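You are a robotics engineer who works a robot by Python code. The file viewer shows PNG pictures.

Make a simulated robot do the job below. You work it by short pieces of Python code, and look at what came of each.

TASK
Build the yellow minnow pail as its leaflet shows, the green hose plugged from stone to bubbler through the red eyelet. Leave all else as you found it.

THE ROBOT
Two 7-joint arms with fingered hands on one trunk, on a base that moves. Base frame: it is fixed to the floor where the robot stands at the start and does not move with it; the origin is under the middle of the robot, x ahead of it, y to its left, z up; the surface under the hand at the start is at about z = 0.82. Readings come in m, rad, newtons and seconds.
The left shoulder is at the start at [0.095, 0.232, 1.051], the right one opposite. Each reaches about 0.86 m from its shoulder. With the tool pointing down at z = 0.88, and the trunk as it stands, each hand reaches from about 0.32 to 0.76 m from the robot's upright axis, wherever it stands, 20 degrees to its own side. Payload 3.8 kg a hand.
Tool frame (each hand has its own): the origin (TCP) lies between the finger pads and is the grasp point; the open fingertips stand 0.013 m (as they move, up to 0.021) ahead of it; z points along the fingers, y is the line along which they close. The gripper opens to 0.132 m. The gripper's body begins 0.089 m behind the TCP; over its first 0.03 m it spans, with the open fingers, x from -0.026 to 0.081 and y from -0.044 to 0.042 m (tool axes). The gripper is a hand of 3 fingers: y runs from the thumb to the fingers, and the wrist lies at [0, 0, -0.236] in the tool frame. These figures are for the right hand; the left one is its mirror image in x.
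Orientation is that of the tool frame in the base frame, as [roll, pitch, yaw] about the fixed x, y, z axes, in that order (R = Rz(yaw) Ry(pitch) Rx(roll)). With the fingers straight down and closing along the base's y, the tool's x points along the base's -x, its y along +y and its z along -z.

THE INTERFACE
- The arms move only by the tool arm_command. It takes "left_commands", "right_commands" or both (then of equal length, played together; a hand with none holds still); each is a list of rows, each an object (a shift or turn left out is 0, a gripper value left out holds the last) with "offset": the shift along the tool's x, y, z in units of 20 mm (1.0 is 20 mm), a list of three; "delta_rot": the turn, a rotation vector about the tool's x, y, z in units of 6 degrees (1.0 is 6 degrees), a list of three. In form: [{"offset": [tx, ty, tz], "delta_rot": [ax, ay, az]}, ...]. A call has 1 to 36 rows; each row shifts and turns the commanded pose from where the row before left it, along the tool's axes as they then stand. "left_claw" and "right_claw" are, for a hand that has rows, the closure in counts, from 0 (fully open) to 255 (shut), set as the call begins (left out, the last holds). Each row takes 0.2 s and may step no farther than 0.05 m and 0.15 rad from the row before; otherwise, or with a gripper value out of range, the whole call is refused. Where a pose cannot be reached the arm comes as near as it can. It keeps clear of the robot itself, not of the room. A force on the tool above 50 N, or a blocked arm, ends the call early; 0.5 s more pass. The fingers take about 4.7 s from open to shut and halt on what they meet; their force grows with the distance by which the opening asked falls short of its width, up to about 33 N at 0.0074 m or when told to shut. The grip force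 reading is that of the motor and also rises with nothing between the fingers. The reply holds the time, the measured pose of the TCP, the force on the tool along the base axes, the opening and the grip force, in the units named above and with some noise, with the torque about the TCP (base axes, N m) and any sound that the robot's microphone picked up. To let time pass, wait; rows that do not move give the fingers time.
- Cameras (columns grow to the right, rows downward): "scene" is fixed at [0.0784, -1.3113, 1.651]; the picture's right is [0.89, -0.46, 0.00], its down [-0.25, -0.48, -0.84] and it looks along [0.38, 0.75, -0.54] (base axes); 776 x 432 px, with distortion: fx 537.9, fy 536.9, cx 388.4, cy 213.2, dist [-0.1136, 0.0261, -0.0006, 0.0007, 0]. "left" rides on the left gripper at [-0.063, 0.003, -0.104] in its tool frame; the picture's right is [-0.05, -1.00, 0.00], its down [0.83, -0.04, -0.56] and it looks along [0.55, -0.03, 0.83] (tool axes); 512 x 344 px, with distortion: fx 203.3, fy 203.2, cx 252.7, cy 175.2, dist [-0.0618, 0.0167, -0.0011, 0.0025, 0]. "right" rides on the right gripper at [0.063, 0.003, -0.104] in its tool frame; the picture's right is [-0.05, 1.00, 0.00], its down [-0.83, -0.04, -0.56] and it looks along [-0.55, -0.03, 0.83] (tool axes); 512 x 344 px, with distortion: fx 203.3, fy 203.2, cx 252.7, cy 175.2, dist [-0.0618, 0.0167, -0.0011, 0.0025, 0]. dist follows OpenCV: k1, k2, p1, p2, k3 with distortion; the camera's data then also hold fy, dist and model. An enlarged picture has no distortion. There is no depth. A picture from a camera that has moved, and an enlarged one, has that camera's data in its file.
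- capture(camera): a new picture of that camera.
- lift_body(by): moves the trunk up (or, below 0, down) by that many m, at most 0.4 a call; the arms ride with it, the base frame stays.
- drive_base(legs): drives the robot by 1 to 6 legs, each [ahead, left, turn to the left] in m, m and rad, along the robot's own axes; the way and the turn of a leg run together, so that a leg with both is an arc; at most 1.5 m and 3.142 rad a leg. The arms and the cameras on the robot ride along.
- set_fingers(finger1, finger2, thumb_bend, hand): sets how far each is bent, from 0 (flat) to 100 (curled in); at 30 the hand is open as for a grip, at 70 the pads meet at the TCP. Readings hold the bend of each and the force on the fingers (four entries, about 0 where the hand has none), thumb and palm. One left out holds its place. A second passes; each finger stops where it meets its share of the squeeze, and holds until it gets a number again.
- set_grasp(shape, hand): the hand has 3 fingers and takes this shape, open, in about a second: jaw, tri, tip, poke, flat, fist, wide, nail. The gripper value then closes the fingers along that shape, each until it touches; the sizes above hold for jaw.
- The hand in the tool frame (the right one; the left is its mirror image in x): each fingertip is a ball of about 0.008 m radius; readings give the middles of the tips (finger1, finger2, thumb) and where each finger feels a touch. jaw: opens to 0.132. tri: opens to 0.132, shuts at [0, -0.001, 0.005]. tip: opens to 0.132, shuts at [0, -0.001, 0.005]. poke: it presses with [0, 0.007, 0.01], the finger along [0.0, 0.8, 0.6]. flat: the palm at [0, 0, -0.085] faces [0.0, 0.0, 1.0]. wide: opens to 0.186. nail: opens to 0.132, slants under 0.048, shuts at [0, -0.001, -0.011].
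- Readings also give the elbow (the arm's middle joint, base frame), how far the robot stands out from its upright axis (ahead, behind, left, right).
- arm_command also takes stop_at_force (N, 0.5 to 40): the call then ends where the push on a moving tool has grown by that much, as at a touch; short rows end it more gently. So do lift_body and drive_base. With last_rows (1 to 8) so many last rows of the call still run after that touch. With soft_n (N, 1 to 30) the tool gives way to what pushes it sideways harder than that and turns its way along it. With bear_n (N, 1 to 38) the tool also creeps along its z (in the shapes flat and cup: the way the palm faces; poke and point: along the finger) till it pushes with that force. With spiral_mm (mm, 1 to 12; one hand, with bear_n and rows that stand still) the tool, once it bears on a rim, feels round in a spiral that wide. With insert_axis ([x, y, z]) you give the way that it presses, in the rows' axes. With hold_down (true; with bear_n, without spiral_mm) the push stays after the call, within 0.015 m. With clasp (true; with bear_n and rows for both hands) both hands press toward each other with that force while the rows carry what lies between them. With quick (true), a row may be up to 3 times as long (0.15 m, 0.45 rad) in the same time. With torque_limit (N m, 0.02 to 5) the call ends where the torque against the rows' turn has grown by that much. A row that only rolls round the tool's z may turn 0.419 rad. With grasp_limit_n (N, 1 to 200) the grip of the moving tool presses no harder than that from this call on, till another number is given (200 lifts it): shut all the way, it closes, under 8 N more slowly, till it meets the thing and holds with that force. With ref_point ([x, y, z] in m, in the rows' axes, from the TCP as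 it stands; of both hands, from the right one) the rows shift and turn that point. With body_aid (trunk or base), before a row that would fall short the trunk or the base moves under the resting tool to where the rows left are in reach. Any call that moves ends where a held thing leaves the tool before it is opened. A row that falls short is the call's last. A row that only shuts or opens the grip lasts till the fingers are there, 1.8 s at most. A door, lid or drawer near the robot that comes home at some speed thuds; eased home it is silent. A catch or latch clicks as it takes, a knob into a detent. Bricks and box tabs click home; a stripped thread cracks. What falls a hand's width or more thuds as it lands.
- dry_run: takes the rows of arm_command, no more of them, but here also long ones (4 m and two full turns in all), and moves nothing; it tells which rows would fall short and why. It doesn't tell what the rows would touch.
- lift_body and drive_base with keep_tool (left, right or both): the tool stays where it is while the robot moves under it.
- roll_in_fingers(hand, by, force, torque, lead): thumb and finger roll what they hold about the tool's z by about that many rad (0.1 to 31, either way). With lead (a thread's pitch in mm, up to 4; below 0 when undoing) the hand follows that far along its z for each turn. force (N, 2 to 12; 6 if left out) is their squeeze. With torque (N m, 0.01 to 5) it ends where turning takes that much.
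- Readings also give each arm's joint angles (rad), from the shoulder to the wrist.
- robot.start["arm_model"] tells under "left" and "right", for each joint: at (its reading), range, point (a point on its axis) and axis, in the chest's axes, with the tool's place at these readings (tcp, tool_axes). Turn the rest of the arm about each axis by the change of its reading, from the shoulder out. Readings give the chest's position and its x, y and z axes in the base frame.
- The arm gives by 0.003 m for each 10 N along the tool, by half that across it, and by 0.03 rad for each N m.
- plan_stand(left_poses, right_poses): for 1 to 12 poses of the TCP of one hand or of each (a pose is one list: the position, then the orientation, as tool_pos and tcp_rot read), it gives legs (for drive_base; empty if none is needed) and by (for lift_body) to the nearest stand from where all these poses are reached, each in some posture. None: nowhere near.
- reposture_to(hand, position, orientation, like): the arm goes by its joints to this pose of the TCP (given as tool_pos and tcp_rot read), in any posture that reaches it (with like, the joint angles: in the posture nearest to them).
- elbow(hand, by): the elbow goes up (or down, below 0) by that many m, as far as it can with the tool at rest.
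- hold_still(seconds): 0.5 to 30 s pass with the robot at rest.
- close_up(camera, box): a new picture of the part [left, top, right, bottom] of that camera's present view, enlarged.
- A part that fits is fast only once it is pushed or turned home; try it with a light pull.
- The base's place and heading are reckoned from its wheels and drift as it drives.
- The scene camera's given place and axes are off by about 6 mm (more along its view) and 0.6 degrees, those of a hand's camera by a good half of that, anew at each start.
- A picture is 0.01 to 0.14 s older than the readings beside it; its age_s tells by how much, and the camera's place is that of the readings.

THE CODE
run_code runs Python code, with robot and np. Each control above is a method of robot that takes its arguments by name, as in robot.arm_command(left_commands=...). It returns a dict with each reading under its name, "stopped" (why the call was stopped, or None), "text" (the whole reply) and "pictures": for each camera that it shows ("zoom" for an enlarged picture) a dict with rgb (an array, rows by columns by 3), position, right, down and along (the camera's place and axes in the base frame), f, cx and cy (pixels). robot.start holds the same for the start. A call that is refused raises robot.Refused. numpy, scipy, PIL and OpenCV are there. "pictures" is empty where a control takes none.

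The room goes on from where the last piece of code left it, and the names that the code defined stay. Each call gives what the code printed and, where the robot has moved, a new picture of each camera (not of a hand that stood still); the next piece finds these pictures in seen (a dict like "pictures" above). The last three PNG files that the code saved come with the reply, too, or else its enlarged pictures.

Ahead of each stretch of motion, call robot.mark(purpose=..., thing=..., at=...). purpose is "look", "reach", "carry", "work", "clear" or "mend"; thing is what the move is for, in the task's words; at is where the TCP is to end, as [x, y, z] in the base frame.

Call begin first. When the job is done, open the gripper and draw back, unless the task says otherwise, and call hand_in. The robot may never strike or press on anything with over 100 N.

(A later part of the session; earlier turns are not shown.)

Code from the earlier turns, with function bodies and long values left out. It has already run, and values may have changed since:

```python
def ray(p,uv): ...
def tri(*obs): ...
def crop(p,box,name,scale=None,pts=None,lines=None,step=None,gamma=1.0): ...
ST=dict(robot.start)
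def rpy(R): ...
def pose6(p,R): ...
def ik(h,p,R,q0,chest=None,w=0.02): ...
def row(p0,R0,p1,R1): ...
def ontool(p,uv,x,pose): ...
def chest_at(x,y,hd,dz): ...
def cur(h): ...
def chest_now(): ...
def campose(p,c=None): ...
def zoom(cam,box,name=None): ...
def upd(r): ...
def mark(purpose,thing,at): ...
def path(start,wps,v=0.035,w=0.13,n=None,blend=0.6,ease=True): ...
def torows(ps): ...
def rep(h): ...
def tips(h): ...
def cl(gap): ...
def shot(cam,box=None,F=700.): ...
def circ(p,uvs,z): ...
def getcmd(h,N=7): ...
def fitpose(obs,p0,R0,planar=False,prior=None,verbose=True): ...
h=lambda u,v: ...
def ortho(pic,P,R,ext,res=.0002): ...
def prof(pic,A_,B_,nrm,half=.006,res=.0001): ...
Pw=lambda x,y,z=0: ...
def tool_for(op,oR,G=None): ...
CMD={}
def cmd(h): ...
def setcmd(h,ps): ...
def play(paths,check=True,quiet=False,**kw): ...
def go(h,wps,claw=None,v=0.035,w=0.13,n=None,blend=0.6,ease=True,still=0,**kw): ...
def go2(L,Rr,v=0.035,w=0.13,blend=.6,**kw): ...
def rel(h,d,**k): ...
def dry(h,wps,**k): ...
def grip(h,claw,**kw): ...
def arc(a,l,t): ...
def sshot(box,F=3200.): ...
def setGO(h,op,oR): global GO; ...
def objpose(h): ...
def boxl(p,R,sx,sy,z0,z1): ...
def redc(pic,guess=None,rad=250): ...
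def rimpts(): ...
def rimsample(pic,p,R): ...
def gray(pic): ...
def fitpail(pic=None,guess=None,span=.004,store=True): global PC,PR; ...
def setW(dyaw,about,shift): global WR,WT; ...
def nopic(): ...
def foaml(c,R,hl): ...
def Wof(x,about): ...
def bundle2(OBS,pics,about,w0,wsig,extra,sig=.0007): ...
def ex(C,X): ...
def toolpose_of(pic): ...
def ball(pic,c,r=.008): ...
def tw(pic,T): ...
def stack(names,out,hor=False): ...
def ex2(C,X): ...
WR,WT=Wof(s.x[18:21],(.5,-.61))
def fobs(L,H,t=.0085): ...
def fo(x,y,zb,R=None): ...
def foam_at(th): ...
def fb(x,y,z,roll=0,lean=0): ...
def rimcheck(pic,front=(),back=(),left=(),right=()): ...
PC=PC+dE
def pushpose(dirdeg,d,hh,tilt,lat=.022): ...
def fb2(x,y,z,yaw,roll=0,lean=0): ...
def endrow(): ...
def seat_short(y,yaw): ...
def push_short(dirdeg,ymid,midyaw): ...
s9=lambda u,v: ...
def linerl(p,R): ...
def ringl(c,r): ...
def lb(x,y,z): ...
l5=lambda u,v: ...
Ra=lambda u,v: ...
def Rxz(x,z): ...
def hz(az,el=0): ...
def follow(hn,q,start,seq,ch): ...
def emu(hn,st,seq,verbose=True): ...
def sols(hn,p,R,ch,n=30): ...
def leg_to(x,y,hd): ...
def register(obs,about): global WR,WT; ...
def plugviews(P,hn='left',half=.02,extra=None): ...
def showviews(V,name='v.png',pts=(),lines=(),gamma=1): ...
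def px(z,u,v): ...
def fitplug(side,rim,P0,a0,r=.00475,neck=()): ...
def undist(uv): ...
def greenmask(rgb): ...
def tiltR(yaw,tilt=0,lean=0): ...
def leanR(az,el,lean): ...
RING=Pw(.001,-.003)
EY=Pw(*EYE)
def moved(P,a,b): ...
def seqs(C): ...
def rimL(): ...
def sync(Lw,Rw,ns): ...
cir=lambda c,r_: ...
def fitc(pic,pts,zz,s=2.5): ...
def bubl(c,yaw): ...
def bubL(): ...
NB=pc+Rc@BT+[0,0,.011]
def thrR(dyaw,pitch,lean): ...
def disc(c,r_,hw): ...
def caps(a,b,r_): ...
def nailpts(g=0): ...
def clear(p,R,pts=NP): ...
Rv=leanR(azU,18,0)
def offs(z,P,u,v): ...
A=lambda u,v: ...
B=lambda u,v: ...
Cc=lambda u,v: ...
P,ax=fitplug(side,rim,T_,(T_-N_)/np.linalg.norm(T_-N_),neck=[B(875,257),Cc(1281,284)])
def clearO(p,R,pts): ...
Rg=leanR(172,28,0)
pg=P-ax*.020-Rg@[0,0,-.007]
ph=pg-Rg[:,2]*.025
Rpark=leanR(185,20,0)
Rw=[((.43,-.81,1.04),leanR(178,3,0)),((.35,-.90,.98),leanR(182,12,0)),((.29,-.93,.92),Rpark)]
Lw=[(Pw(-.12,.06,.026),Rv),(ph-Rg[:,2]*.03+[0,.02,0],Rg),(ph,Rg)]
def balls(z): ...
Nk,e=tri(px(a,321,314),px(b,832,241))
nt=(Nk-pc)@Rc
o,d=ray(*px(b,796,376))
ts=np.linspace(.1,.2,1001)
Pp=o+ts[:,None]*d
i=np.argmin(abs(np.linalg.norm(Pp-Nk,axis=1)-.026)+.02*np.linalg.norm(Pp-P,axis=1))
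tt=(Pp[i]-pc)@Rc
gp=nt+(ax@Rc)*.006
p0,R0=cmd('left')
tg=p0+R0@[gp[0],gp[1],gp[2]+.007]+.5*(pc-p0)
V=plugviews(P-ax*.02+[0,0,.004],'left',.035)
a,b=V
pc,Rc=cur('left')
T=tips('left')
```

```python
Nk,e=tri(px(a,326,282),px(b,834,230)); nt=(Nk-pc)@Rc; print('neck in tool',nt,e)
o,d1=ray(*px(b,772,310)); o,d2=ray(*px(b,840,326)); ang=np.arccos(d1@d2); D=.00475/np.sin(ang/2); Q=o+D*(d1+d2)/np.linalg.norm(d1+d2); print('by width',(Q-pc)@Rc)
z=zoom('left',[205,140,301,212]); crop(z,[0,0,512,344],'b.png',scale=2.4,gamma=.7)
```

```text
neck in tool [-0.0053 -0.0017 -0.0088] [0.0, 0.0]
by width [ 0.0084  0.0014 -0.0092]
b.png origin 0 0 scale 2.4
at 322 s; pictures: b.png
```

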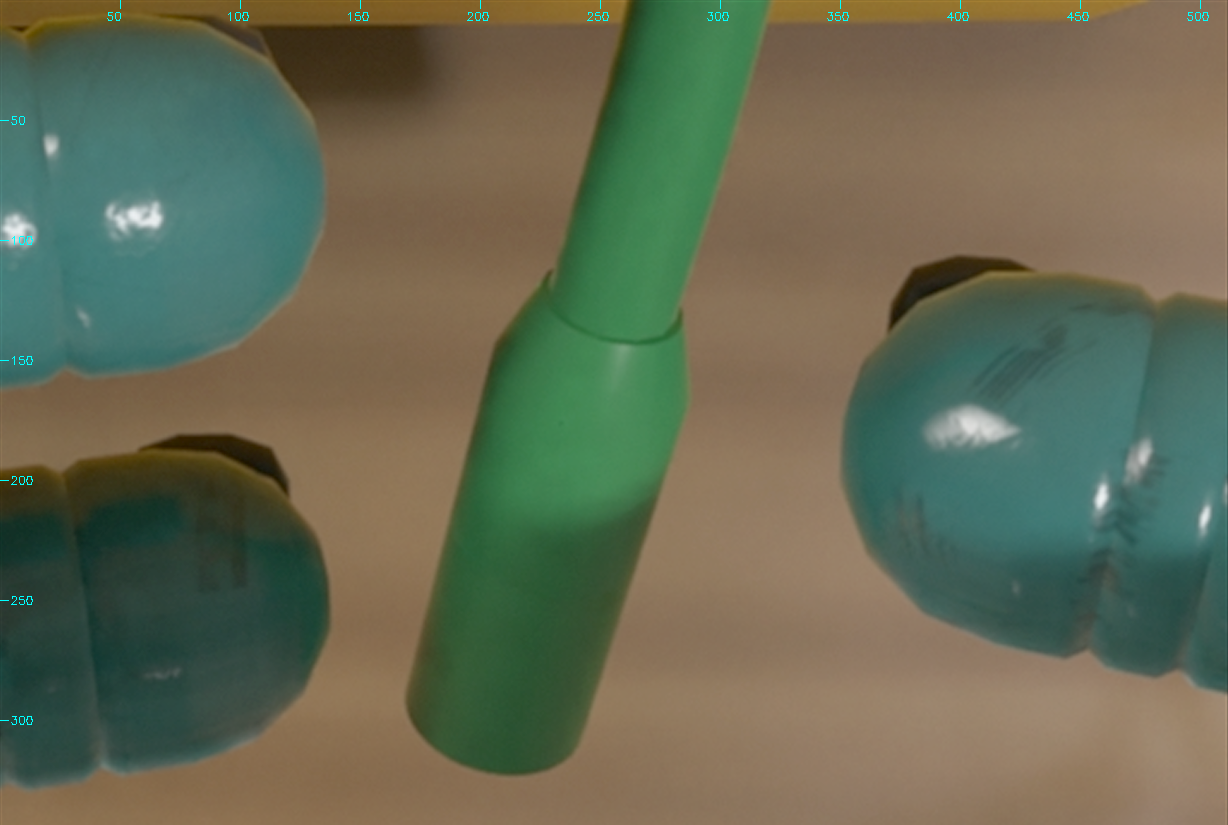

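```python
p0,R0=cmd('left')
r=go('left',[(p0+R0@[.001,0,-.0025],None)],n=1,ease=False,claw=255,grasp_limit_n=5,still=9)
z=zoom('left',[205,140,301,212]); crop(z,[0,0,512,344],'b.png',scale=2.4,gamma=.7)
V=plugviews(P-ax*.02+[0,0,.004],'left',.035,extra='right'); showviews(V,'v.png',gamma=.7)
```

```text
left t 323.9 p [ 0.3889 -0.6219  0.9496] x [-0.873  0.125 -0.472] z [ 0.467 -0.068 -0.882] F [-0.9, 0.1, 0.3] T [0.01, 0.02, -0.01] gap 0.0015 gf 4.8 ff [0.4, 3.1, 0.0, 0.1, 4.3, 0.1] 
   q [1.731, 0.426, -1.37, 1.943, -2.075, 1.609, 0.271] bend [75.0, 74.0, 88.0] tips [[-0.012, 0.0075, -0.0109], [0.012, 0.008, -0.011], [-0.0003, -0.0116, -0.0116]]
  > left_touch: [-, [0.0124, 0.0023, -0.0061], [0.0013, -0.005, -0.0062]]
  > left joints allow a turn about the tool's z of: [3.491, -2.967]
b.png origin 0 0 scale 2.4
at 324 s; pictures: scene, left, b.png, v.png
```

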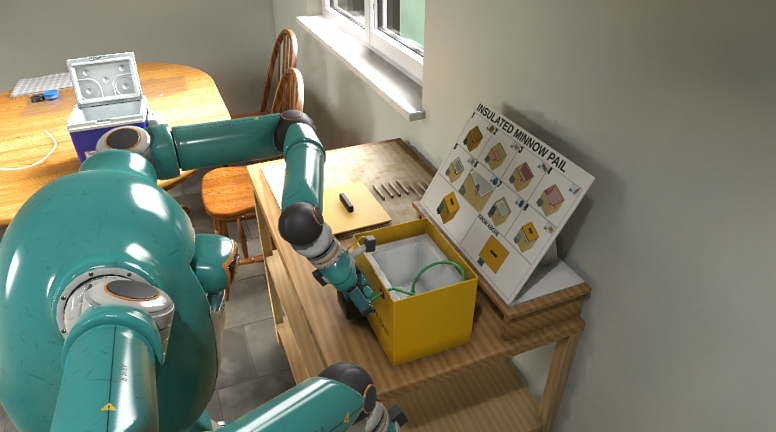

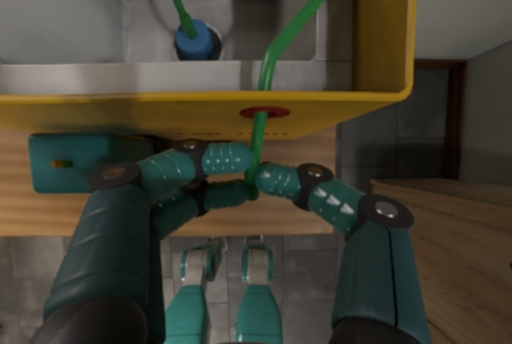

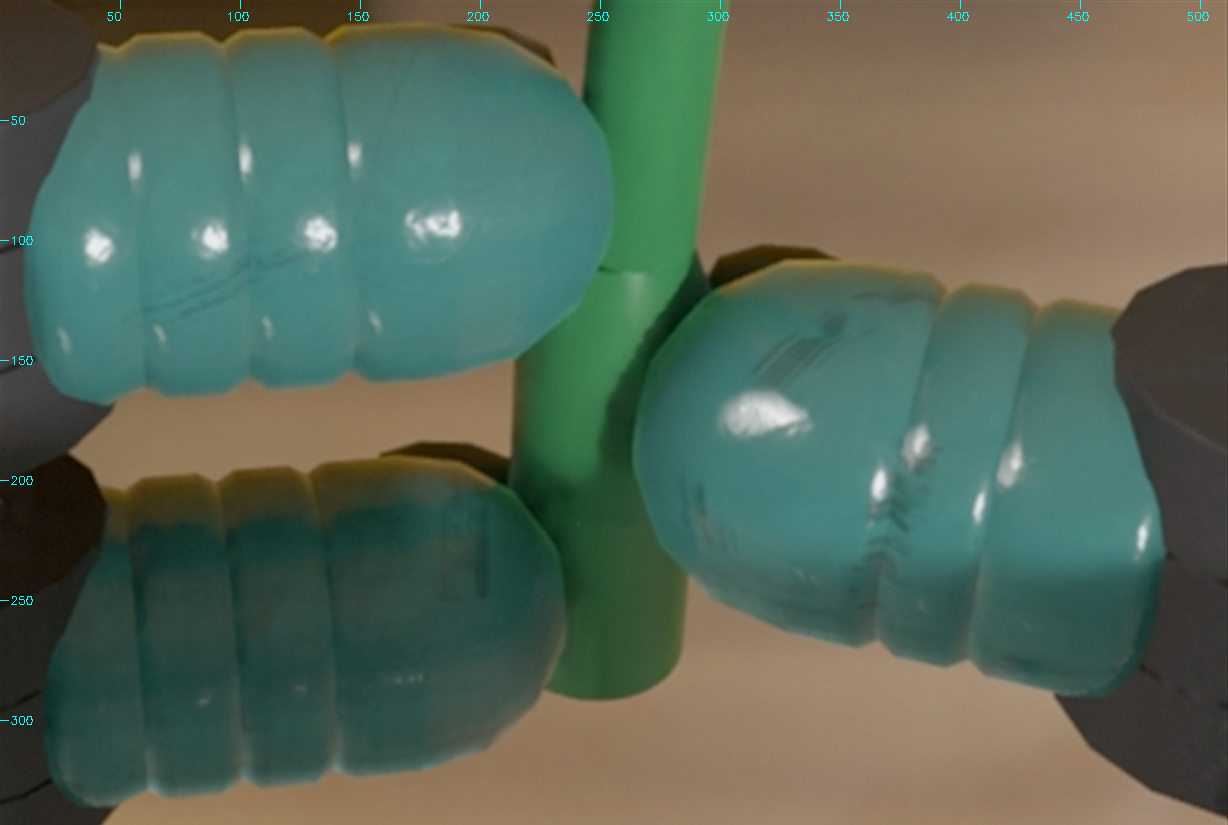

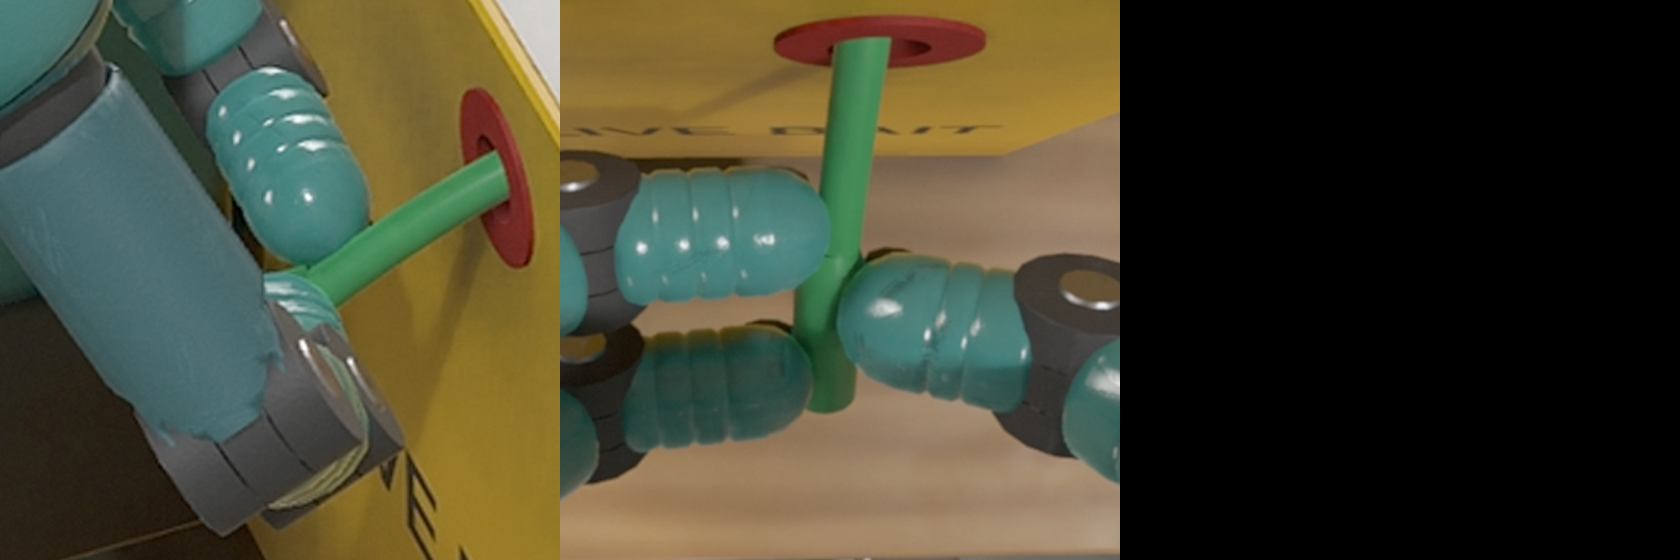

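```python
TIPL=np.array([.0215,-.003,-.005])
for az in [-45,-35,-28]:
    Rf=Rxz([0,0,-1],hz(az)); pf=NB-Rf@TIPL
    print(az,'wall clearance',clearO(pf-[0,0,.011],Rf,nailpts(.003)),clearO(pf-[0,0,.011],Rf,nailpts(.012)))
    for m1,m2 in [((.335,-.585,.965),(.32,-.47,.985)),((.345,-.585,.965),(.34,-.455,.985))]:
        Lw=[(m1,leanR(158,28,0)),(m2,leanR(135,40,0)),(pf+[-.01,.015,.03],leanR(180+az,78,0)),(pf+[0,0,.012],Rf),(pf-[0,0,.015],Rf)]
        dry('left',Lw,v=.015,w=.1)
```

```text
-45 wall clearance 2.7 -3.0
25 rows: left hand would fall short: row 10, 11, 12, 13, 14, 15, 16, 17, 18, 19, 20, 21, 22, 23, 24, 25 (row 10: joint 4 at its end (1 is at the shoulder); short by 0.013 m and 0.052 rad; another posture of the arm reaches the last pose; with body_aid the robot looks for a place from which the rows are in reach)
25 rows: left hand would fall short: row 10, 11, 12, 13, 14, 15, 16, 17, 18, 19, 21, 22, 23, 24, 25 (row 10: joint 4, 6 at its end (1 is at the shoulder); short by 0.005 m and 0.017 rad; another posture of the arm reaches the last pose; with body_aid the robot looks for a place from which the rows are in reach)
-35 wall clearance 8.7 4.2
25 rows: left hand would fall short: row 10, 11, 12, 13, 14, 15, 16, 17, 18, 19, 21, 22, 23, 24, 25 (row 10: joint 4 at its end (1 is at the shoulder); short by 0.014 m and 0.052 rad; another posture of the arm reaches the last pose; with body_aid the robot looks for a place from which the rows are in reach)
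26 rows: left hand would fall short: row 10, 11, 12, 13, 14, 15, 16, 17, 18, 19, 21, 22, 23, 24, 25, 26 (row 10: joint 4 at its end (1 is at the shoulder); short by 0.005 m and 0.017 rad; another posture of the arm reaches the last pose; with body_aid the robot looks for a place from which the rows are in reach)
-28 wall clearance 12.8 9.3
26 rows: left hand would fall short: row 10, 11, 12, 13, 14, 15, 16, 17, 18 (row 10: joint 4 at its end (1 is at the shoulder); short by 0.01 m and 0.035 rad; another posture of the arm reaches the last pose; with body_aid the robot looks for a place from which the rows are in reach)
26 rows: left hand would fall short: row 10, 11, 12, 13, 14, 15, 16, 17, 18, 19, 21, 22, 23, 24, 25, 26 (row 10: joint 4, 6 at its end (1 is at the shoulder); short by 0.005 m and 0.017 rad; another posture of the arm reaches the last pose; with body_aid the robot looks for a place from which the rows are in reach)
at 324 s; pictures: scene
```

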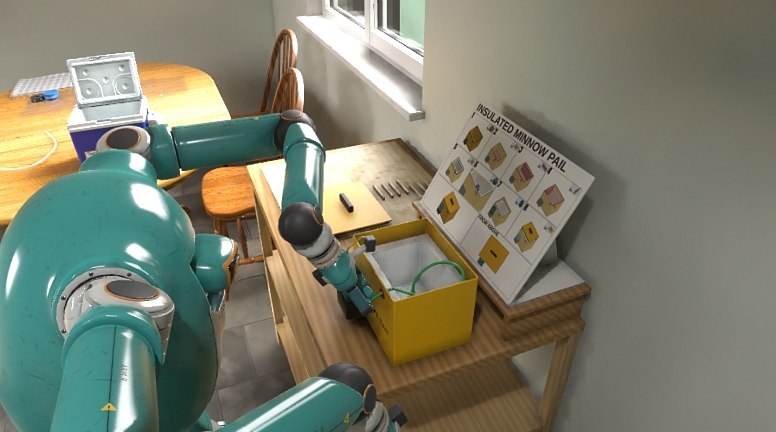

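```python
Cst=np.r_[(WR@np.r_[ST['robot x, y, heading'][:2],0]+WT)[:2],np.degrees(ST['robot x, y, heading'][2]+rpy(WR)[2])]; print(Cst)
LID=np.array([.558,-.126,.8413])
for back in [.08,.10,.12]:
  Dst=np.r_[Cst[:2]+hz(172)[:2]*back,Cst[2]]
  for az in [-35,-28]:
    Rf=Rxz([0,0,-1],hz(az)); pf=NB-Rf@TIPL; s0=moved(cmd('left'),Cst,Dst)
    Lw=[((.265,-.525,.975),leanR(145,35,0)),(pf+[-.03,.01,.03],leanR(180+az,78,0)),(pf+[0,0,.012],Rf),(pf-[0,0,.015],Rf)]
    Rl=leanR(176,22,0)
    seq=[('s',s0)]+[('p',q) for q in path(s0,Lw,n=14)[1:]]+[('b',(pf-Rf[:,2]*.05,Rf)),('l',(LID+[-.05,-.1,.15],Rl)),('l',(LID+[0,0,.02],Rl)),('l',(LID+[0,0,.22],Rl)),('l',(PC+[0,0,.06],Rl)),('l',(PC+[0,0,.015],Rl))]
    print(back,az,emu('left',Dst,seq,False)[:200])
```

```text
[-0.0153 -0.5147 -5.7375]
0.08 -35 left hand would fall short: row 10, 11, 12, 13, 14, 15, 16, 17 (row 10: joint 4, 5 at its end (1 is at the shoulder); short by 0.018 m and 0.122 rad; another posture of the arm reaches the last pose; 
0.08 -28 left hand would fall short: row 9, 10, 11, 12, 13, 14, 15, 16, 17 (row 9: joint 4, 5 at its end (1 is at the shoulder); short by 0.019 m and 0.122 rad; another posture of the arm reaches the last pose
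0.1 -35 left hand would fall short: row 10, 11, 12, 13, 14, 15, 16, 17 (row 10: joint 5 at its end (1 is at the shoulder); short by 0.009 m and 0.07 rad; another posture of the arm reaches the last pose; with
0.1 -28 left hand would fall short: row 10, 11, 12, 13, 14, 15, 16, 17 (row 10: joint 4, 5 at its end (1 is at the shoulder); short by 0.017 m and 0.105 rad; another posture of the arm reaches the last pose; 
0.12 -35 left hand would fall short: row 10, 11, 12, 13, 14, 15, 16, 17 (row 10: joint 5 at its end (1 is at the shoulder); short by 0.008 m and 0.052 rad; another posture of the arm reaches the last pose; wit
0.12 -28 left hand would fall short: row 10, 11, 12, 13, 14, 15, 16, 17 (row 10: joint 5 at its end (1 is at the shoulder); short by 0.014 m and 0.105 rad; another posture of the arm reaches the last pose; wit
at 324 s; pictures: scene
```

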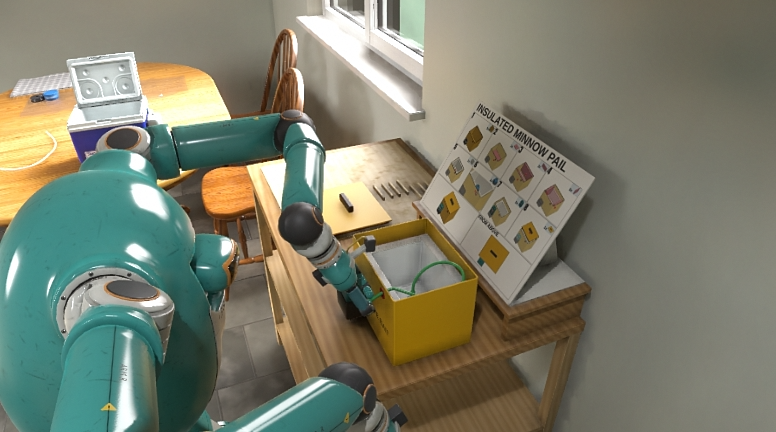

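```python
q0=np.array(ST['left_joint angles'])
chW=lambda st: (lambda c:(moved((WR@c[0]+WT,WR@c[1]),Cst,st)))(chest_now())
for back in [0,.10]:
  Dst=np.r_[Cst[:2]+hz(172)[:2]*back,Cst[2]]
  for az in [-35,-15,0]:
    Rf=Rxz([0,0,-1],hz(az)); pf=NB-Rf@TIPL
    ss=sols('left',pf,Rf,chW(Dst),40); print('back',back,'az',az)
    seen_=[]
    for m_,q,e in sorted(ss,key=lambda s:s[2][2]):
        if any(np.abs(q-x).max()<.35 for x in seen_): continue
        seen_.append(q); print('  ',round(m_,2),q.round(2),e.round(2))
```

```text
back 0 az -35
   0.16 [-0.06  0.05 -0.37  2.35  0.3  -0.56  1.28] [-0.03 -0.26  0.85]
   0.03 [-0.06  0.04 -0.36  2.35 -2.83  0.57 -1.88] [-0.03 -0.26  0.85]
   0.15 [ 0.09  0.38 -0.55  2.36 -0.24 -0.55  2.04] [ 0.03 -0.17  0.86]
   0.16 [-0.15 -0.23 -0.25  2.35  0.59 -0.7   0.79] [-0.06 -0.34  0.86]
   0.03 [-0.19 -0.37 -0.2   2.35 -2.47  0.79 -2.53] [-0.07 -0.38  0.88]
   0.14 [ 0.21  0.55 -0.67  2.37 -0.48 -0.63  2.41] [ 0.08 -0.13  0.88]
   0.14 [ 0.39  0.73 -0.87  2.38 -0.67 -0.78  2.76] [ 0.13 -0.09  0.92]
   0.13 [ 0.41  0.75 -0.89  2.38  2.46  0.8  -0.35] [ 0.14 -0.09  0.93]
   0.03 [ 0.99  0.96 -1.53  2.39 -0.82 -1.22 -2.97] [ 0.27 -0.09  1.04]
   0.13 [ 1.48  0.86 -2.06  2.38  2.37  1.56  0.5 ] [ 0.34 -0.15  1.14]
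   0.13 [ 1.64  0.76 -2.23  2.38 -0.72 -1.69 -2.5 ] [ 0.36 -0.2   1.17]
back 0 az -15
   0.2 [ 0.13  0.23 -0.78  2.32 -0.93 -0.89  2.42] [ 0.03 -0.22  0.85]
   0.2 [ 0.18  0.28 -0.82  2.32  2.2   0.95 -0.66] [ 0.05 -0.21  0.85]
   0.19 [-0.21 -0.21 -0.56  2.3  -0.56 -0.46  1.71] [-0.08 -0.34  0.87]
   0.03 [-0.31 -0.37 -0.52  2.29 -0.22 -0.38  1.27] [-0.1  -0.39  0.89]
   0.03 [ 0.78  0.63 -1.34  2.34 -0.86 -1.57  2.97] [ 0.24 -0.15  0.95]
   0.18 [ 0.79  0.64 -1.34  2.34  2.28  1.57 -0.16] [ 0.24 -0.15  0.95]
   0.03 [ 1.23  0.65 -1.74  2.34 -0.68 -1.9  -2.97] [ 0.32 -0.19  1.04]
   0.03 [ 1.34  0.62 -1.85  2.34  2.54  1.98  0.28] [ 0.34 -0.21  1.07]
back 0 az 0
   0.32 [ 0.18  0.08 -0.88  2.19  1.9   1.14 -0.61] [ 0.04 -0.27  0.85]
   0.32 [ 0.28  0.16 -0.94  2.19 -1.21 -1.27  2.58] [ 0.07 -0.25  0.85]
   0.24 [-0.07 -0.16 -0.75  2.18 -1.32 -0.79  2.4 ] [-0.04 -0.34  0.86]
   0.31 [ 0.57  0.34 -1.15  2.2   2.06  1.62 -0.41] [ 0.17 -0.22  0.88]
   0.03 [-0.27 -0.37 -0.68  2.17  1.78  0.5  -0.85] [-0.09 -0.39  0.89]
   0.09 [ 0.85  0.43 -1.37  2.21 -0.92 -1.89  2.91] [ 0.25 -0.22  0.93]
   0.11 [ 2.31 -0.2  -2.41  2.17  0.93 -1.9  -1.44] [ 0.25 -0.52  1.26]
back 0.1 az -35
   0.11 [ 0.24  0.03 -0.23  2.08 -2.76  0.57 -1.87] [-0.03 -0.26  0.85]
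   0.13 [ 0.2  -0.27 -0.05  2.08  0.6  -0.73  0.81] [-0.06 -0.35  0.86]
   0.03 [ 0.19 -0.37  0.02  2.08 -2.51  0.79 -2.47] [-0.06 -0.38  0.87]
   0.43 [ 0.37  0.4  -0.49  2.09 -0.12 -0.51  2.1 ] [ 0.03 -0.17  0.87]
   0.04 [ 0.45  0.53 -0.61  2.09  2.82  0.55 -0.71] [ 0.06 -0.13  0.9 ]
   0.42 [ 0.47  0.56 -0.64  2.09 -0.36 -0.56  2.5 ] [ 0.06 -0.13  0.9 ]
   0.31 [ 0.67  0.77 -0.9   2.1   2.55  0.71 -0.18] [ 0.12 -0.09  0.96]
   0.03 [ 0.68  0.77 -0.91  2.1  -0.59 -0.71  2.97] [ 0.12 -0.09  0.96]
   0.03 [ 0.95  0.91 -1.25  2.11 -0.7  -0.9  -2.97] [ 0.17 -0.08  1.03]
   0.4 [ 0.96  0.91 -1.27  2.11  2.44  0.91  0.18] [ 0.17 -0.08  1.04]
   0.35 [ 1.34  0.94 -1.71  2.11 -0.71 -1.13 -2.65] [ 0.22 -0.11  1.12]
   0.4 [ 1.5   0.91 -1.9   2.11  2.44  1.23  0.62] [ 0.24 -0.13  1.15]
   0.41 [ 1.69  0.82 -2.13  2.11 -0.65 -1.36 -2.36] [ 0.25 -0.17  1.19]
back 0.1 az -15
   0.39 [ 0.25  0.   -0.48  2.06  2.47  0.67 -0.99] [-0.03 -0.28  0.85]
   0.43 [ 0.26  0.02 -0.49  2.06 -0.68 -0.68  2.19] [-0.03 -0.27  0.85]
   0.05 [ 0.1  -0.35 -0.28  2.05 -0.3  -0.46  1.47] [-0.09 -0.38  0.87]
   0.44 [ 0.48  0.35 -0.75  2.07  2.38  0.97 -0.52] [ 0.06 -0.19  0.88]
   0.38 [ 0.49  0.35 -0.75  2.08 -0.77 -0.98  2.62] [ 0.06 -0.19  0.88]
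   0.05 [ 1.19  0.71 -1.52  2.09 -0.57 -1.54 -2.95] [ 0.22 -0.16  1.05]
   0.23 [ 1.32  0.71 -1.66  2.09  2.63  1.61  0.31] [ 0.24 -0.17  1.08]
   0.21 [ 1.78  0.55 -2.15  2.08 -0.21 -1.79 -2.35] [ 0.27 -0.26  1.19]
back 0.1 az 0
   0.33 [ 0.32 -0.07 -0.6   1.95  2.02  0.93 -0.67] [-0.02 -0.31  0.85]
   0.19 [ 0.23 -0.22 -0.51  1.94 -1.16 -0.76  2.37] [-0.05 -0.35  0.86]
   0.37 [ 0.5   0.15 -0.77  1.96 -1.02 -1.2   2.64] [ 0.05 -0.26  0.87]
   0.55 [ 0.61  0.26 -0.88  1.96  2.19  1.34 -0.41] [ 0.09 -0.23  0.89]
   0.03 [ 0.88  0.44 -1.16  1.97 -0.77 -1.62  2.97] [ 0.16 -0.21  0.95]
   0.03 [ 1.24  0.53 -1.52  1.98 -0.49 -1.86 -2.97] [ 0.23 -0.22  1.04]
   0.03 [ 2.26 -0.06 -2.53  1.95  0.72 -1.69 -1.64] [ 0.19 -0.47  1.27]
at 324 s; pictures: none, as the robot has not moved
```

```python
print(ST['right_elbow'],ST['left_elbow'],ST['stands out'])
for Dst in [(-.07,-.60,5),(-.08,-.63,8),(-.10,-.60,3),(-.06,-.65,12),(-.11,-.64,8)]:
  s0=moved(cmd('left'),Cst,Dst); print(Dst,'hand',s0[0].round(3),'r elbow',moved((ST['right_elbow'],np.eye(3)),Cst,Dst)[0].round(2))
  for az in [-40,-35]:
    Rf=Rxz([0,0,-1],hz(az)); pf=NB-Rf@TIPL
    Lw=[((.28,-.52,.975),leanR(140,40,0)),(pf+[-.03,.01,.03],leanR(180+az,78,0)),(pf+[0,0,.012],Rf),(pf-[0,0,.015],Rf)]
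    Rl=leanR(176,25,0)
    seq=[('s',s0)]+[('p',q) for q in path(s0,Lw,n=14)[1:]]+[('b',(pf-Rf[:,2]*.05,Rf)),('l',(LID+[-.05,-.1,.15],Rl)),('l',(LID+[0,0,.02],Rl)),('l',(LID+[0,0,.22],Rl)),('l',(PC+[0,0,.06],Rl)),('l',(PC+[0,0,.015],Rl))]
    print('  ',az,emu('left',Dst,seq,False)[:170])
```

```text
[-0.0218, -1.0649, 1.2791] [0.3682, -0.3248, 1.1855] [0.433, 0.28, 0.313, 0.623]
(-0.07, -0.6, 5) hand [ 0.349 -0.63   0.95 ] r elbow [ 0.03 -1.14  1.28]
   -40 left hand would fall short: row 7, 8, 9, 10 (row 7: joint 4 at its end (1 is at the shoulder); short by 0.017 m and 0.105 rad; another posture of the arm reaches the last
   -35 left hand would fall short: row 7, 8, 9, 10, 11 (row 7: joint 4 at its end (1 is at the shoulder); short by 0.017 m and 0.105 rad; another posture of the arm reaches the 
(-0.08, -0.63, 8) hand [ 0.34  -0.638  0.95 ] r elbow [ 0.04 -1.17  1.28]
   -40 every row is in reach
   -35 every row is in reach
(-0.1, -0.6, 3) hand [ 0.318 -0.644  0.95 ] r elbow [-0.02 -1.14  1.28]
   -40 every row is in reach
   -35 every row is in reach
(-0.06, -0.65, 12) hand [ 0.359 -0.628  0.95 ] r elbow [ 0.1  -1.18  1.28]
   -40 every row is in reach
   -35 every row is in reach
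(-0.11, -0.64, 8) hand [ 0.31  -0.648  0.95 ] r elbow [ 0.01 -1.18  1.28]
   -40 left hand would fall short: row 18, 19 (row 18: the arm is stretched; short by 0.023 m and 0.0 rad; another posture of the arm reaches the last pose; with body_aid the ro
   -35 left hand would fall short: row 18, 19 (row 18: the arm is stretched; short by 0.024 m and 0.0 rad; another posture of the arm reaches the last pose; with body_aid the ro
at 324 s; pictures: scene
```

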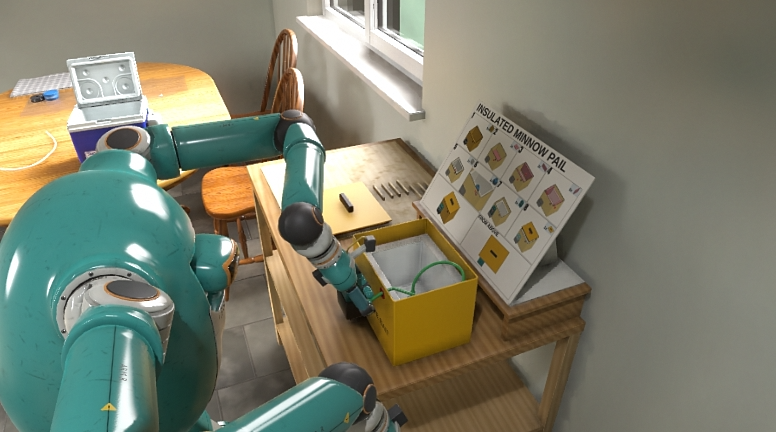

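```python
Dst=(-.095,-.615,5.5); s0=moved(cmd('left'),Cst,Dst); az=-37
Rf=Rxz([0,0,-1],hz(az)); pf=NB-Rf@TIPL
Lw=[((.28,-.52,.975),leanR(140,40,0)),(pf+[-.03,.01,.03],leanR(180+az,78,0)),(pf+[0,0,.012],Rf),(pf-[0,0,.015],Rf)]
seq=[('s',s0)]+[('p',q) for q in path(s0,Lw,n=14)[1:]]+[('b',(pf-Rf[:,2]*.05,Rf)),('l',(LID+[-.05,-.1,.15],Rl)),('l',(LID+[0,0,.02],Rl)),('l',(LID+[0,0,.22],Rl)),('l',(PC+[0,0,.06],Rl)),('l',(PC+[0,0,.015],Rl))]
tx=emu('left',Dst,seq)
if 'every' in tx:
    mark('work','green hose through the red eyelet',s0[0])
    leg=leg_to(*Dst); print(leg)
    r=upd(robot.drive_base(legs=[leg],stop_at_force=2.5)); CMD.clear(); print(ST['robot x, y, heading']); rep('left')
    Lp=shot('left',F=500.); crop(Lp,[0,0,Lp['rgb'].shape[1],Lp['rgb'].shape[0]],'b.png',lines=rimL(),pts=[EY,NB],gamma=.7)
    S=sshot([310,215,490,365],F=2000.); crop(S,[0,0,S['rgb'].shape[1],S['rgb'].shape[0]],'a.png',lines=rimL(),pts=[EY,NB],gamma=.8)
```

```text
left (-0.095, -0.615, 5.5) every row is in reach
[-0.07964736958489922, -0.10066408980698306, 0.19613112530881452]
[-0.0889, -0.6191, 0.099]
left t 327.1 p [ 0.3227 -0.6386  0.9499] x [-0.881 -0.051 -0.471] z [ 0.47   0.023 -0.882] F [0.6, 0.5, -0.5] T [0.02, -0.02, 0.04] gap 0.0015 gf 4.7 ff [0.4, 4.3, 0.0, 0.0, 4.0, 0.0] 
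   q [1.731, 0.428, -1.37, 1.941, -2.075, 1.607, 0.269] bend [75.0, 75.0, 88.0] tips [[-0.012, 0.0075, -0.0109], [0.012, 0.008, -0.011], [-0.0003, -0.0116, -0.0116]]
  > left_touch: [[-0.0067, 0.0007, -0.0066], [0.0117, 0.0023, -0.0058], [0.0005, -0.0047, -0.0066]]
b.png origin 0 0 scale 0.9723261032161555
a.png origin 0 0 scale 1.3477088948787062
at 327 s; pictures: scene, right, left, b.png, a.png
```

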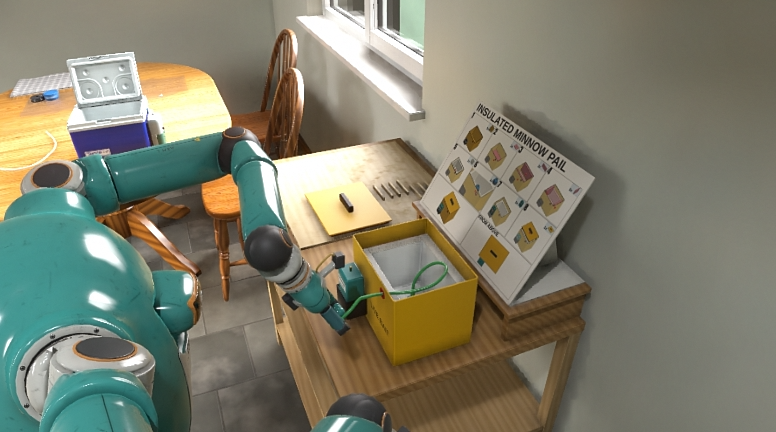

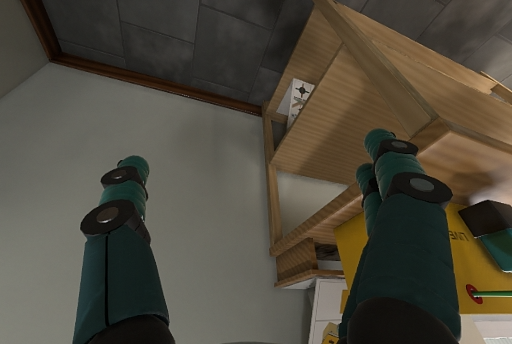

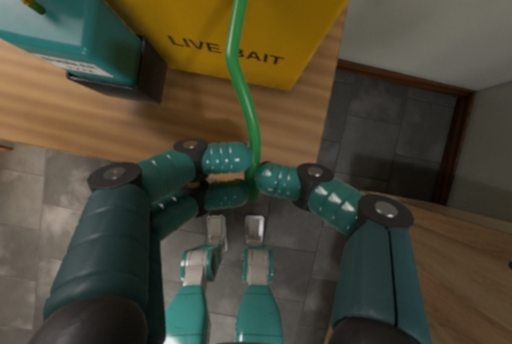

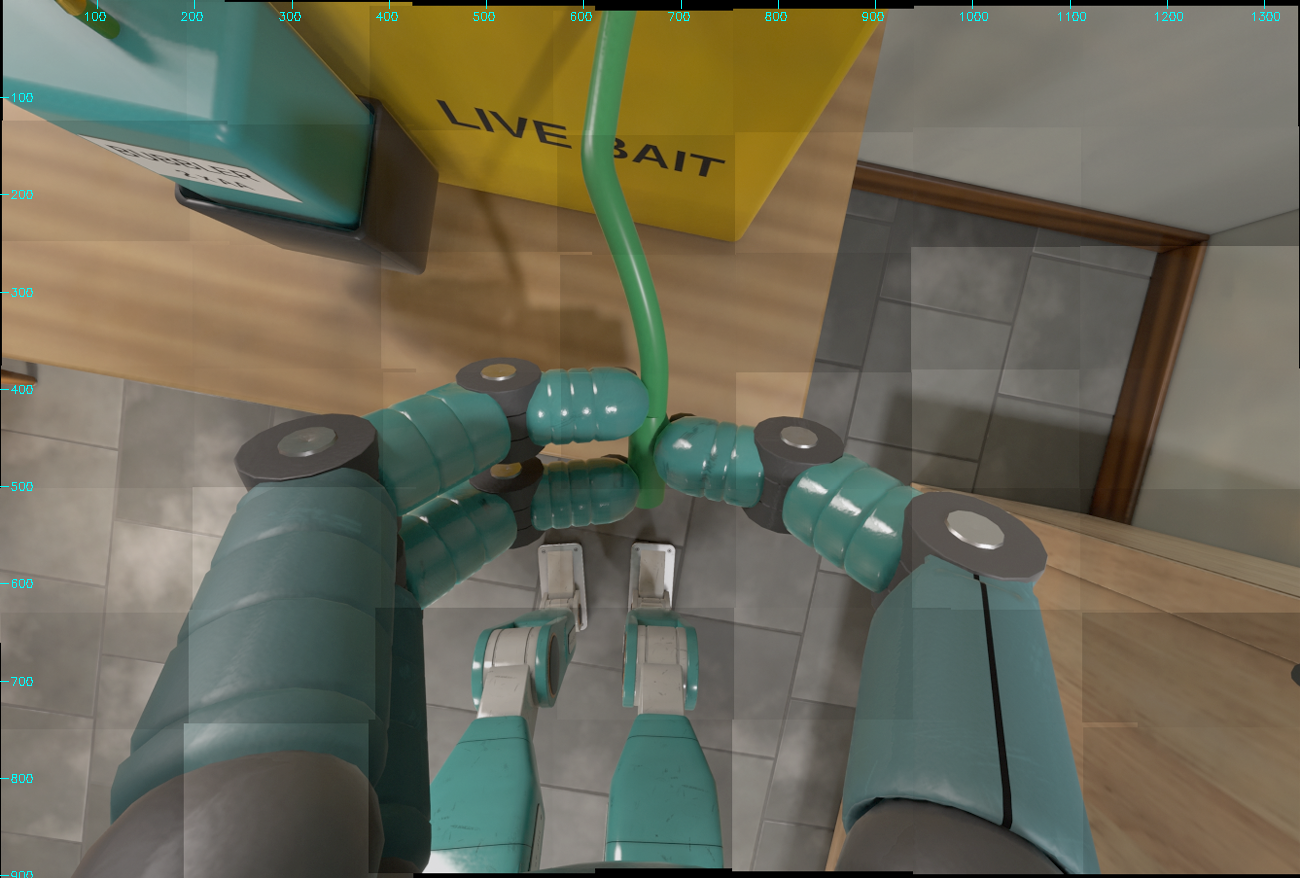

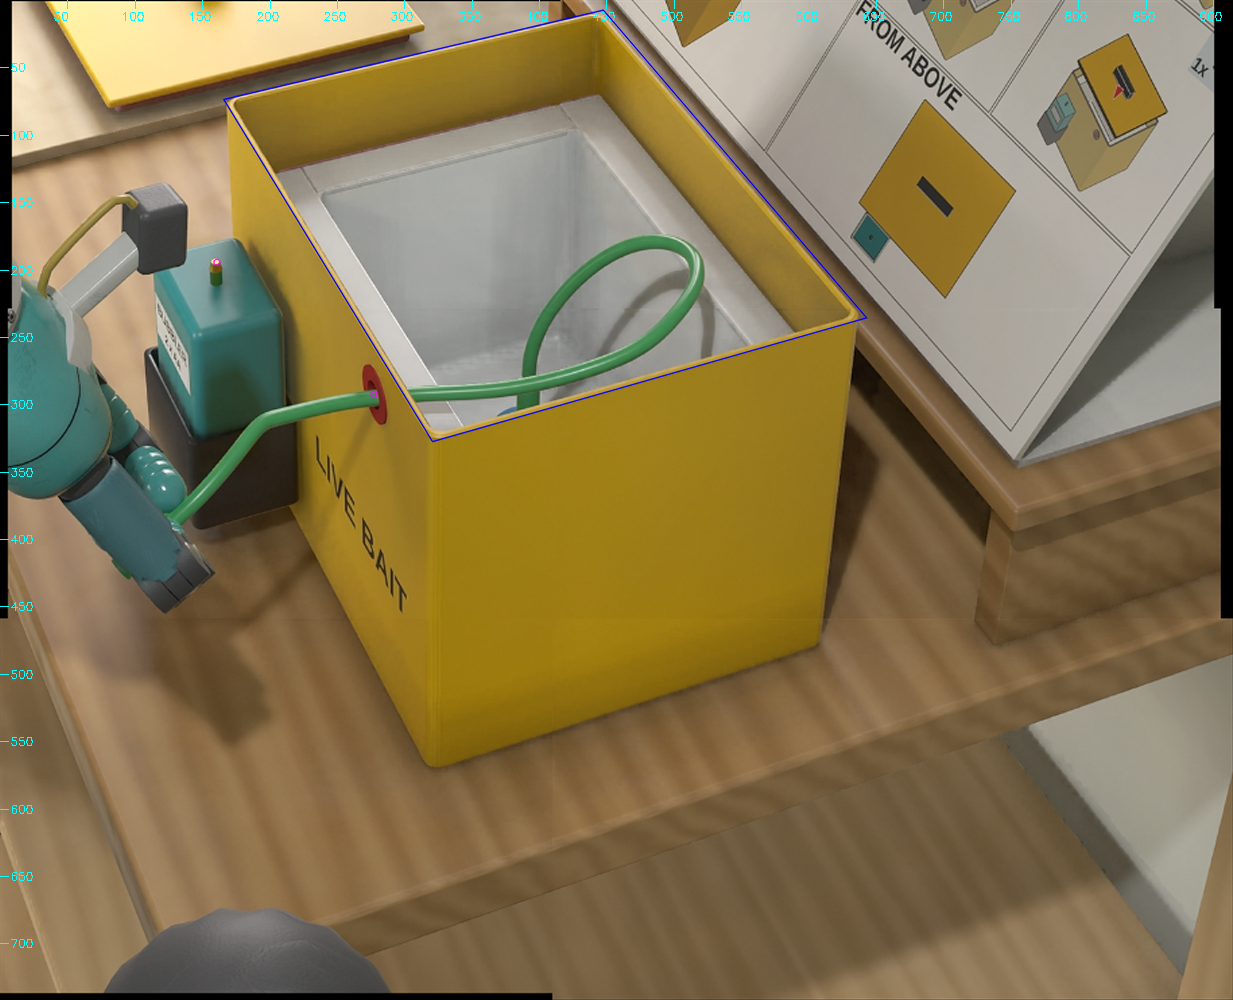

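```python
w1=(np.array([.28,-.525,.975]),leanR(145,38,0))
mark('work','green hose through the red eyelet',w1[0])
r=go('left',[w1],v=.016,w=.1)
S=sshot([300,195,490,325],F=2400.); crop(S,[0,0,S['rgb'].shape[1],S['rgb'].shape[0]],'a.png',lines=rimL(),pts=[EY,NB,RING+[0,0,.033],RING+[0,0,.059]],gamma=.8)
```

```text
left t 329.6 p [ 0.2793 -0.5264  0.9746] x [-0.65   0.453 -0.611] z [ 0.497 -0.355 -0.792] F [0.3, 0.7, -0.2] T [0.0, 0.0, 0.0] gap 0.0015 gf 5.4 ff [0.6, 5.8, 0.0, 0.1, 4.0, 0.0] 
   q [1.587, 1.122, -1.381, 2.498, -2.241, 1.101, -0.36] bend [75.0, 75.0, 88.0] tips [[-0.0127, 0.0069, -0.0105], [0.012, 0.008, -0.011], [-0.0003, -0.0116, -0.0116]]
  > left_touch: [[-0.007, 0.001, -0.0049], [0.012, 0.0018, -0.005], [0.0008, -0.0049, -0.0072]]
  > left joints allow a turn about the tool's z of: [3.665, -4.189]
a.png origin 0 0 scale 1.1299435028248588
at 330 s; pictures: scene, left, a.png
```

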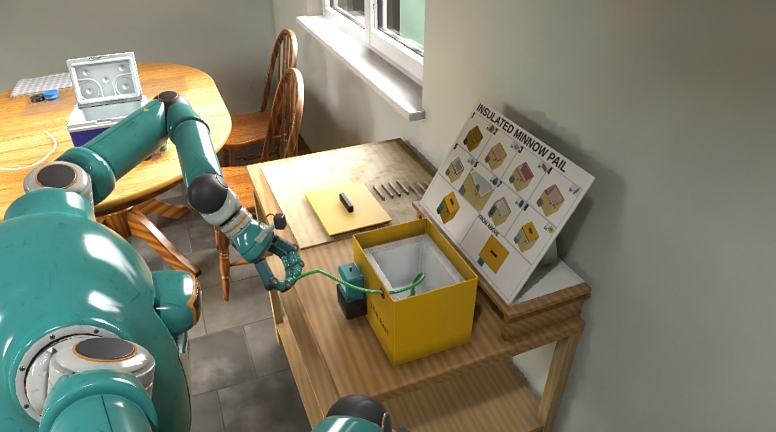

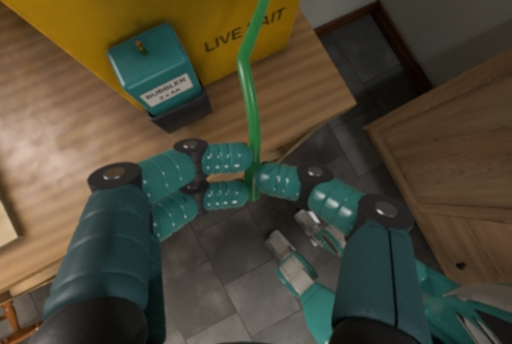

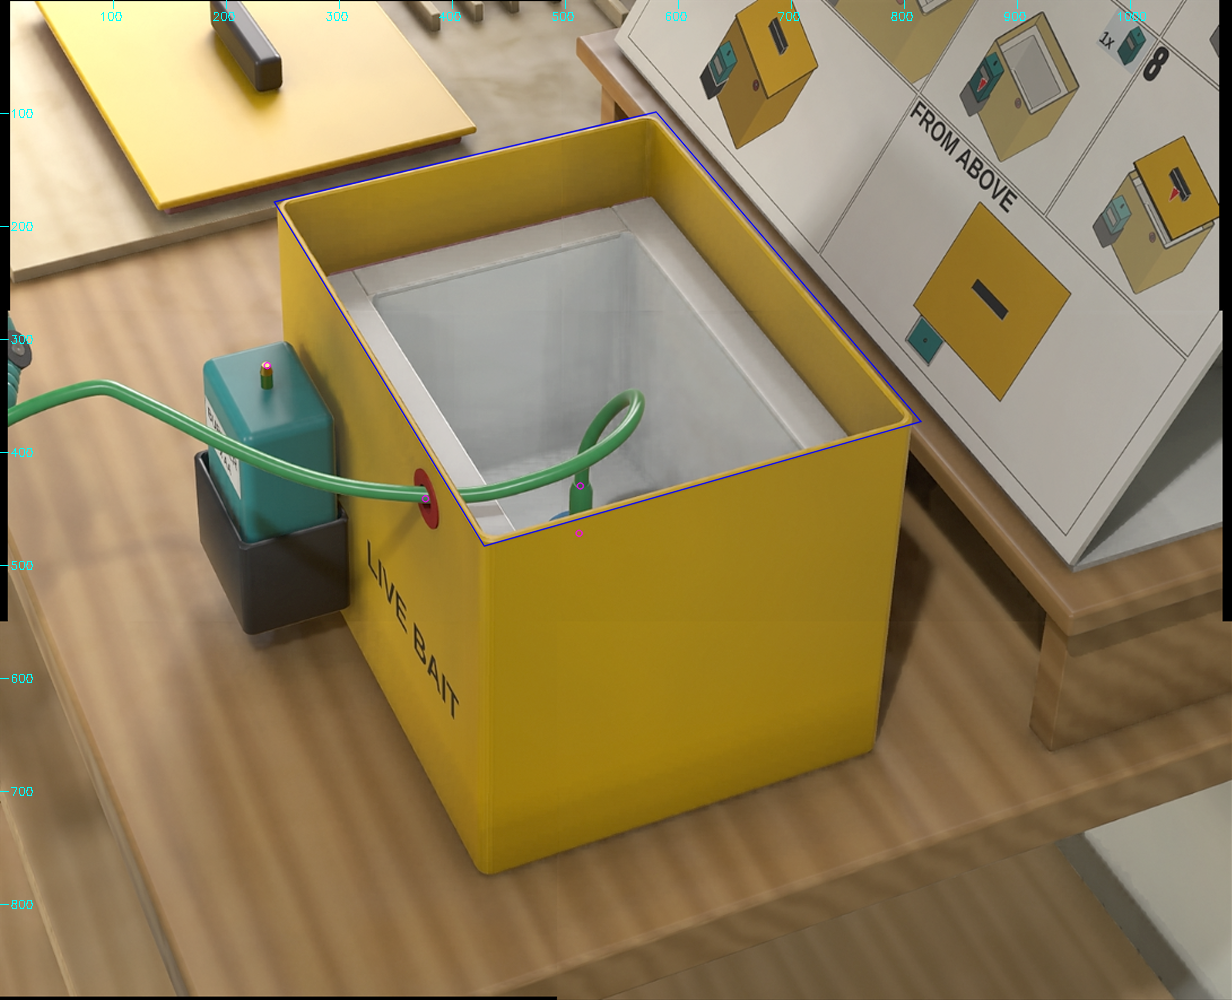

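```python
mark('carry','green hose plug to the bubbler',pf)
Lw=[((.338,-.468,.985),leanR(138,60,0)),(pf+[-.015,.008,.024],leanR(180+az,84,0)),(pf+[0,0,.013],Rf)]
dry('left',Lw+[(pf-[0,0,.015],Rf)],v=.014,w=.09)
r=go('left',Lw,v=.014,w=.09,still=1)
V=plugviews(NB+[0,0,.015],'left',.03,extra='right'); showviews(V,'v.png',pts=[NB],gamma=.7)
```

```text
16 rows: every row is in reach
left t 333.0 p [ 0.4091 -0.5101  0.9895] x [ 0.  0. -1.] z [ 0.803 -0.597 -0.   ] F [0.9, -0.7, 1.3] T [0.04, 0.0, -0.02] gap 0.0014 gf 4.2 ff [1.5, 11.4, 0.0, 0.0, 4.1, 0.1] 
   q [0.456, 0.7, -0.527, 2.089, -2.852, 0.312, -1.115] bend [75.0, 75.0, 88.0] tips [[-0.0127, 0.0069, -0.0105], [0.012, 0.008, -0.011], [-0.0003, -0.0116, -0.0116]]
  > left_touch: [[-0.0068, 0.0014, -0.0032], [0.0134, 0.002, -0.0046], [0.0024, -0.0061, -0.0047]]
  > left joints allow a turn about the tool's z of: [1.92, -3.142]
at 333 s; pictures: scene, left, v.png
```

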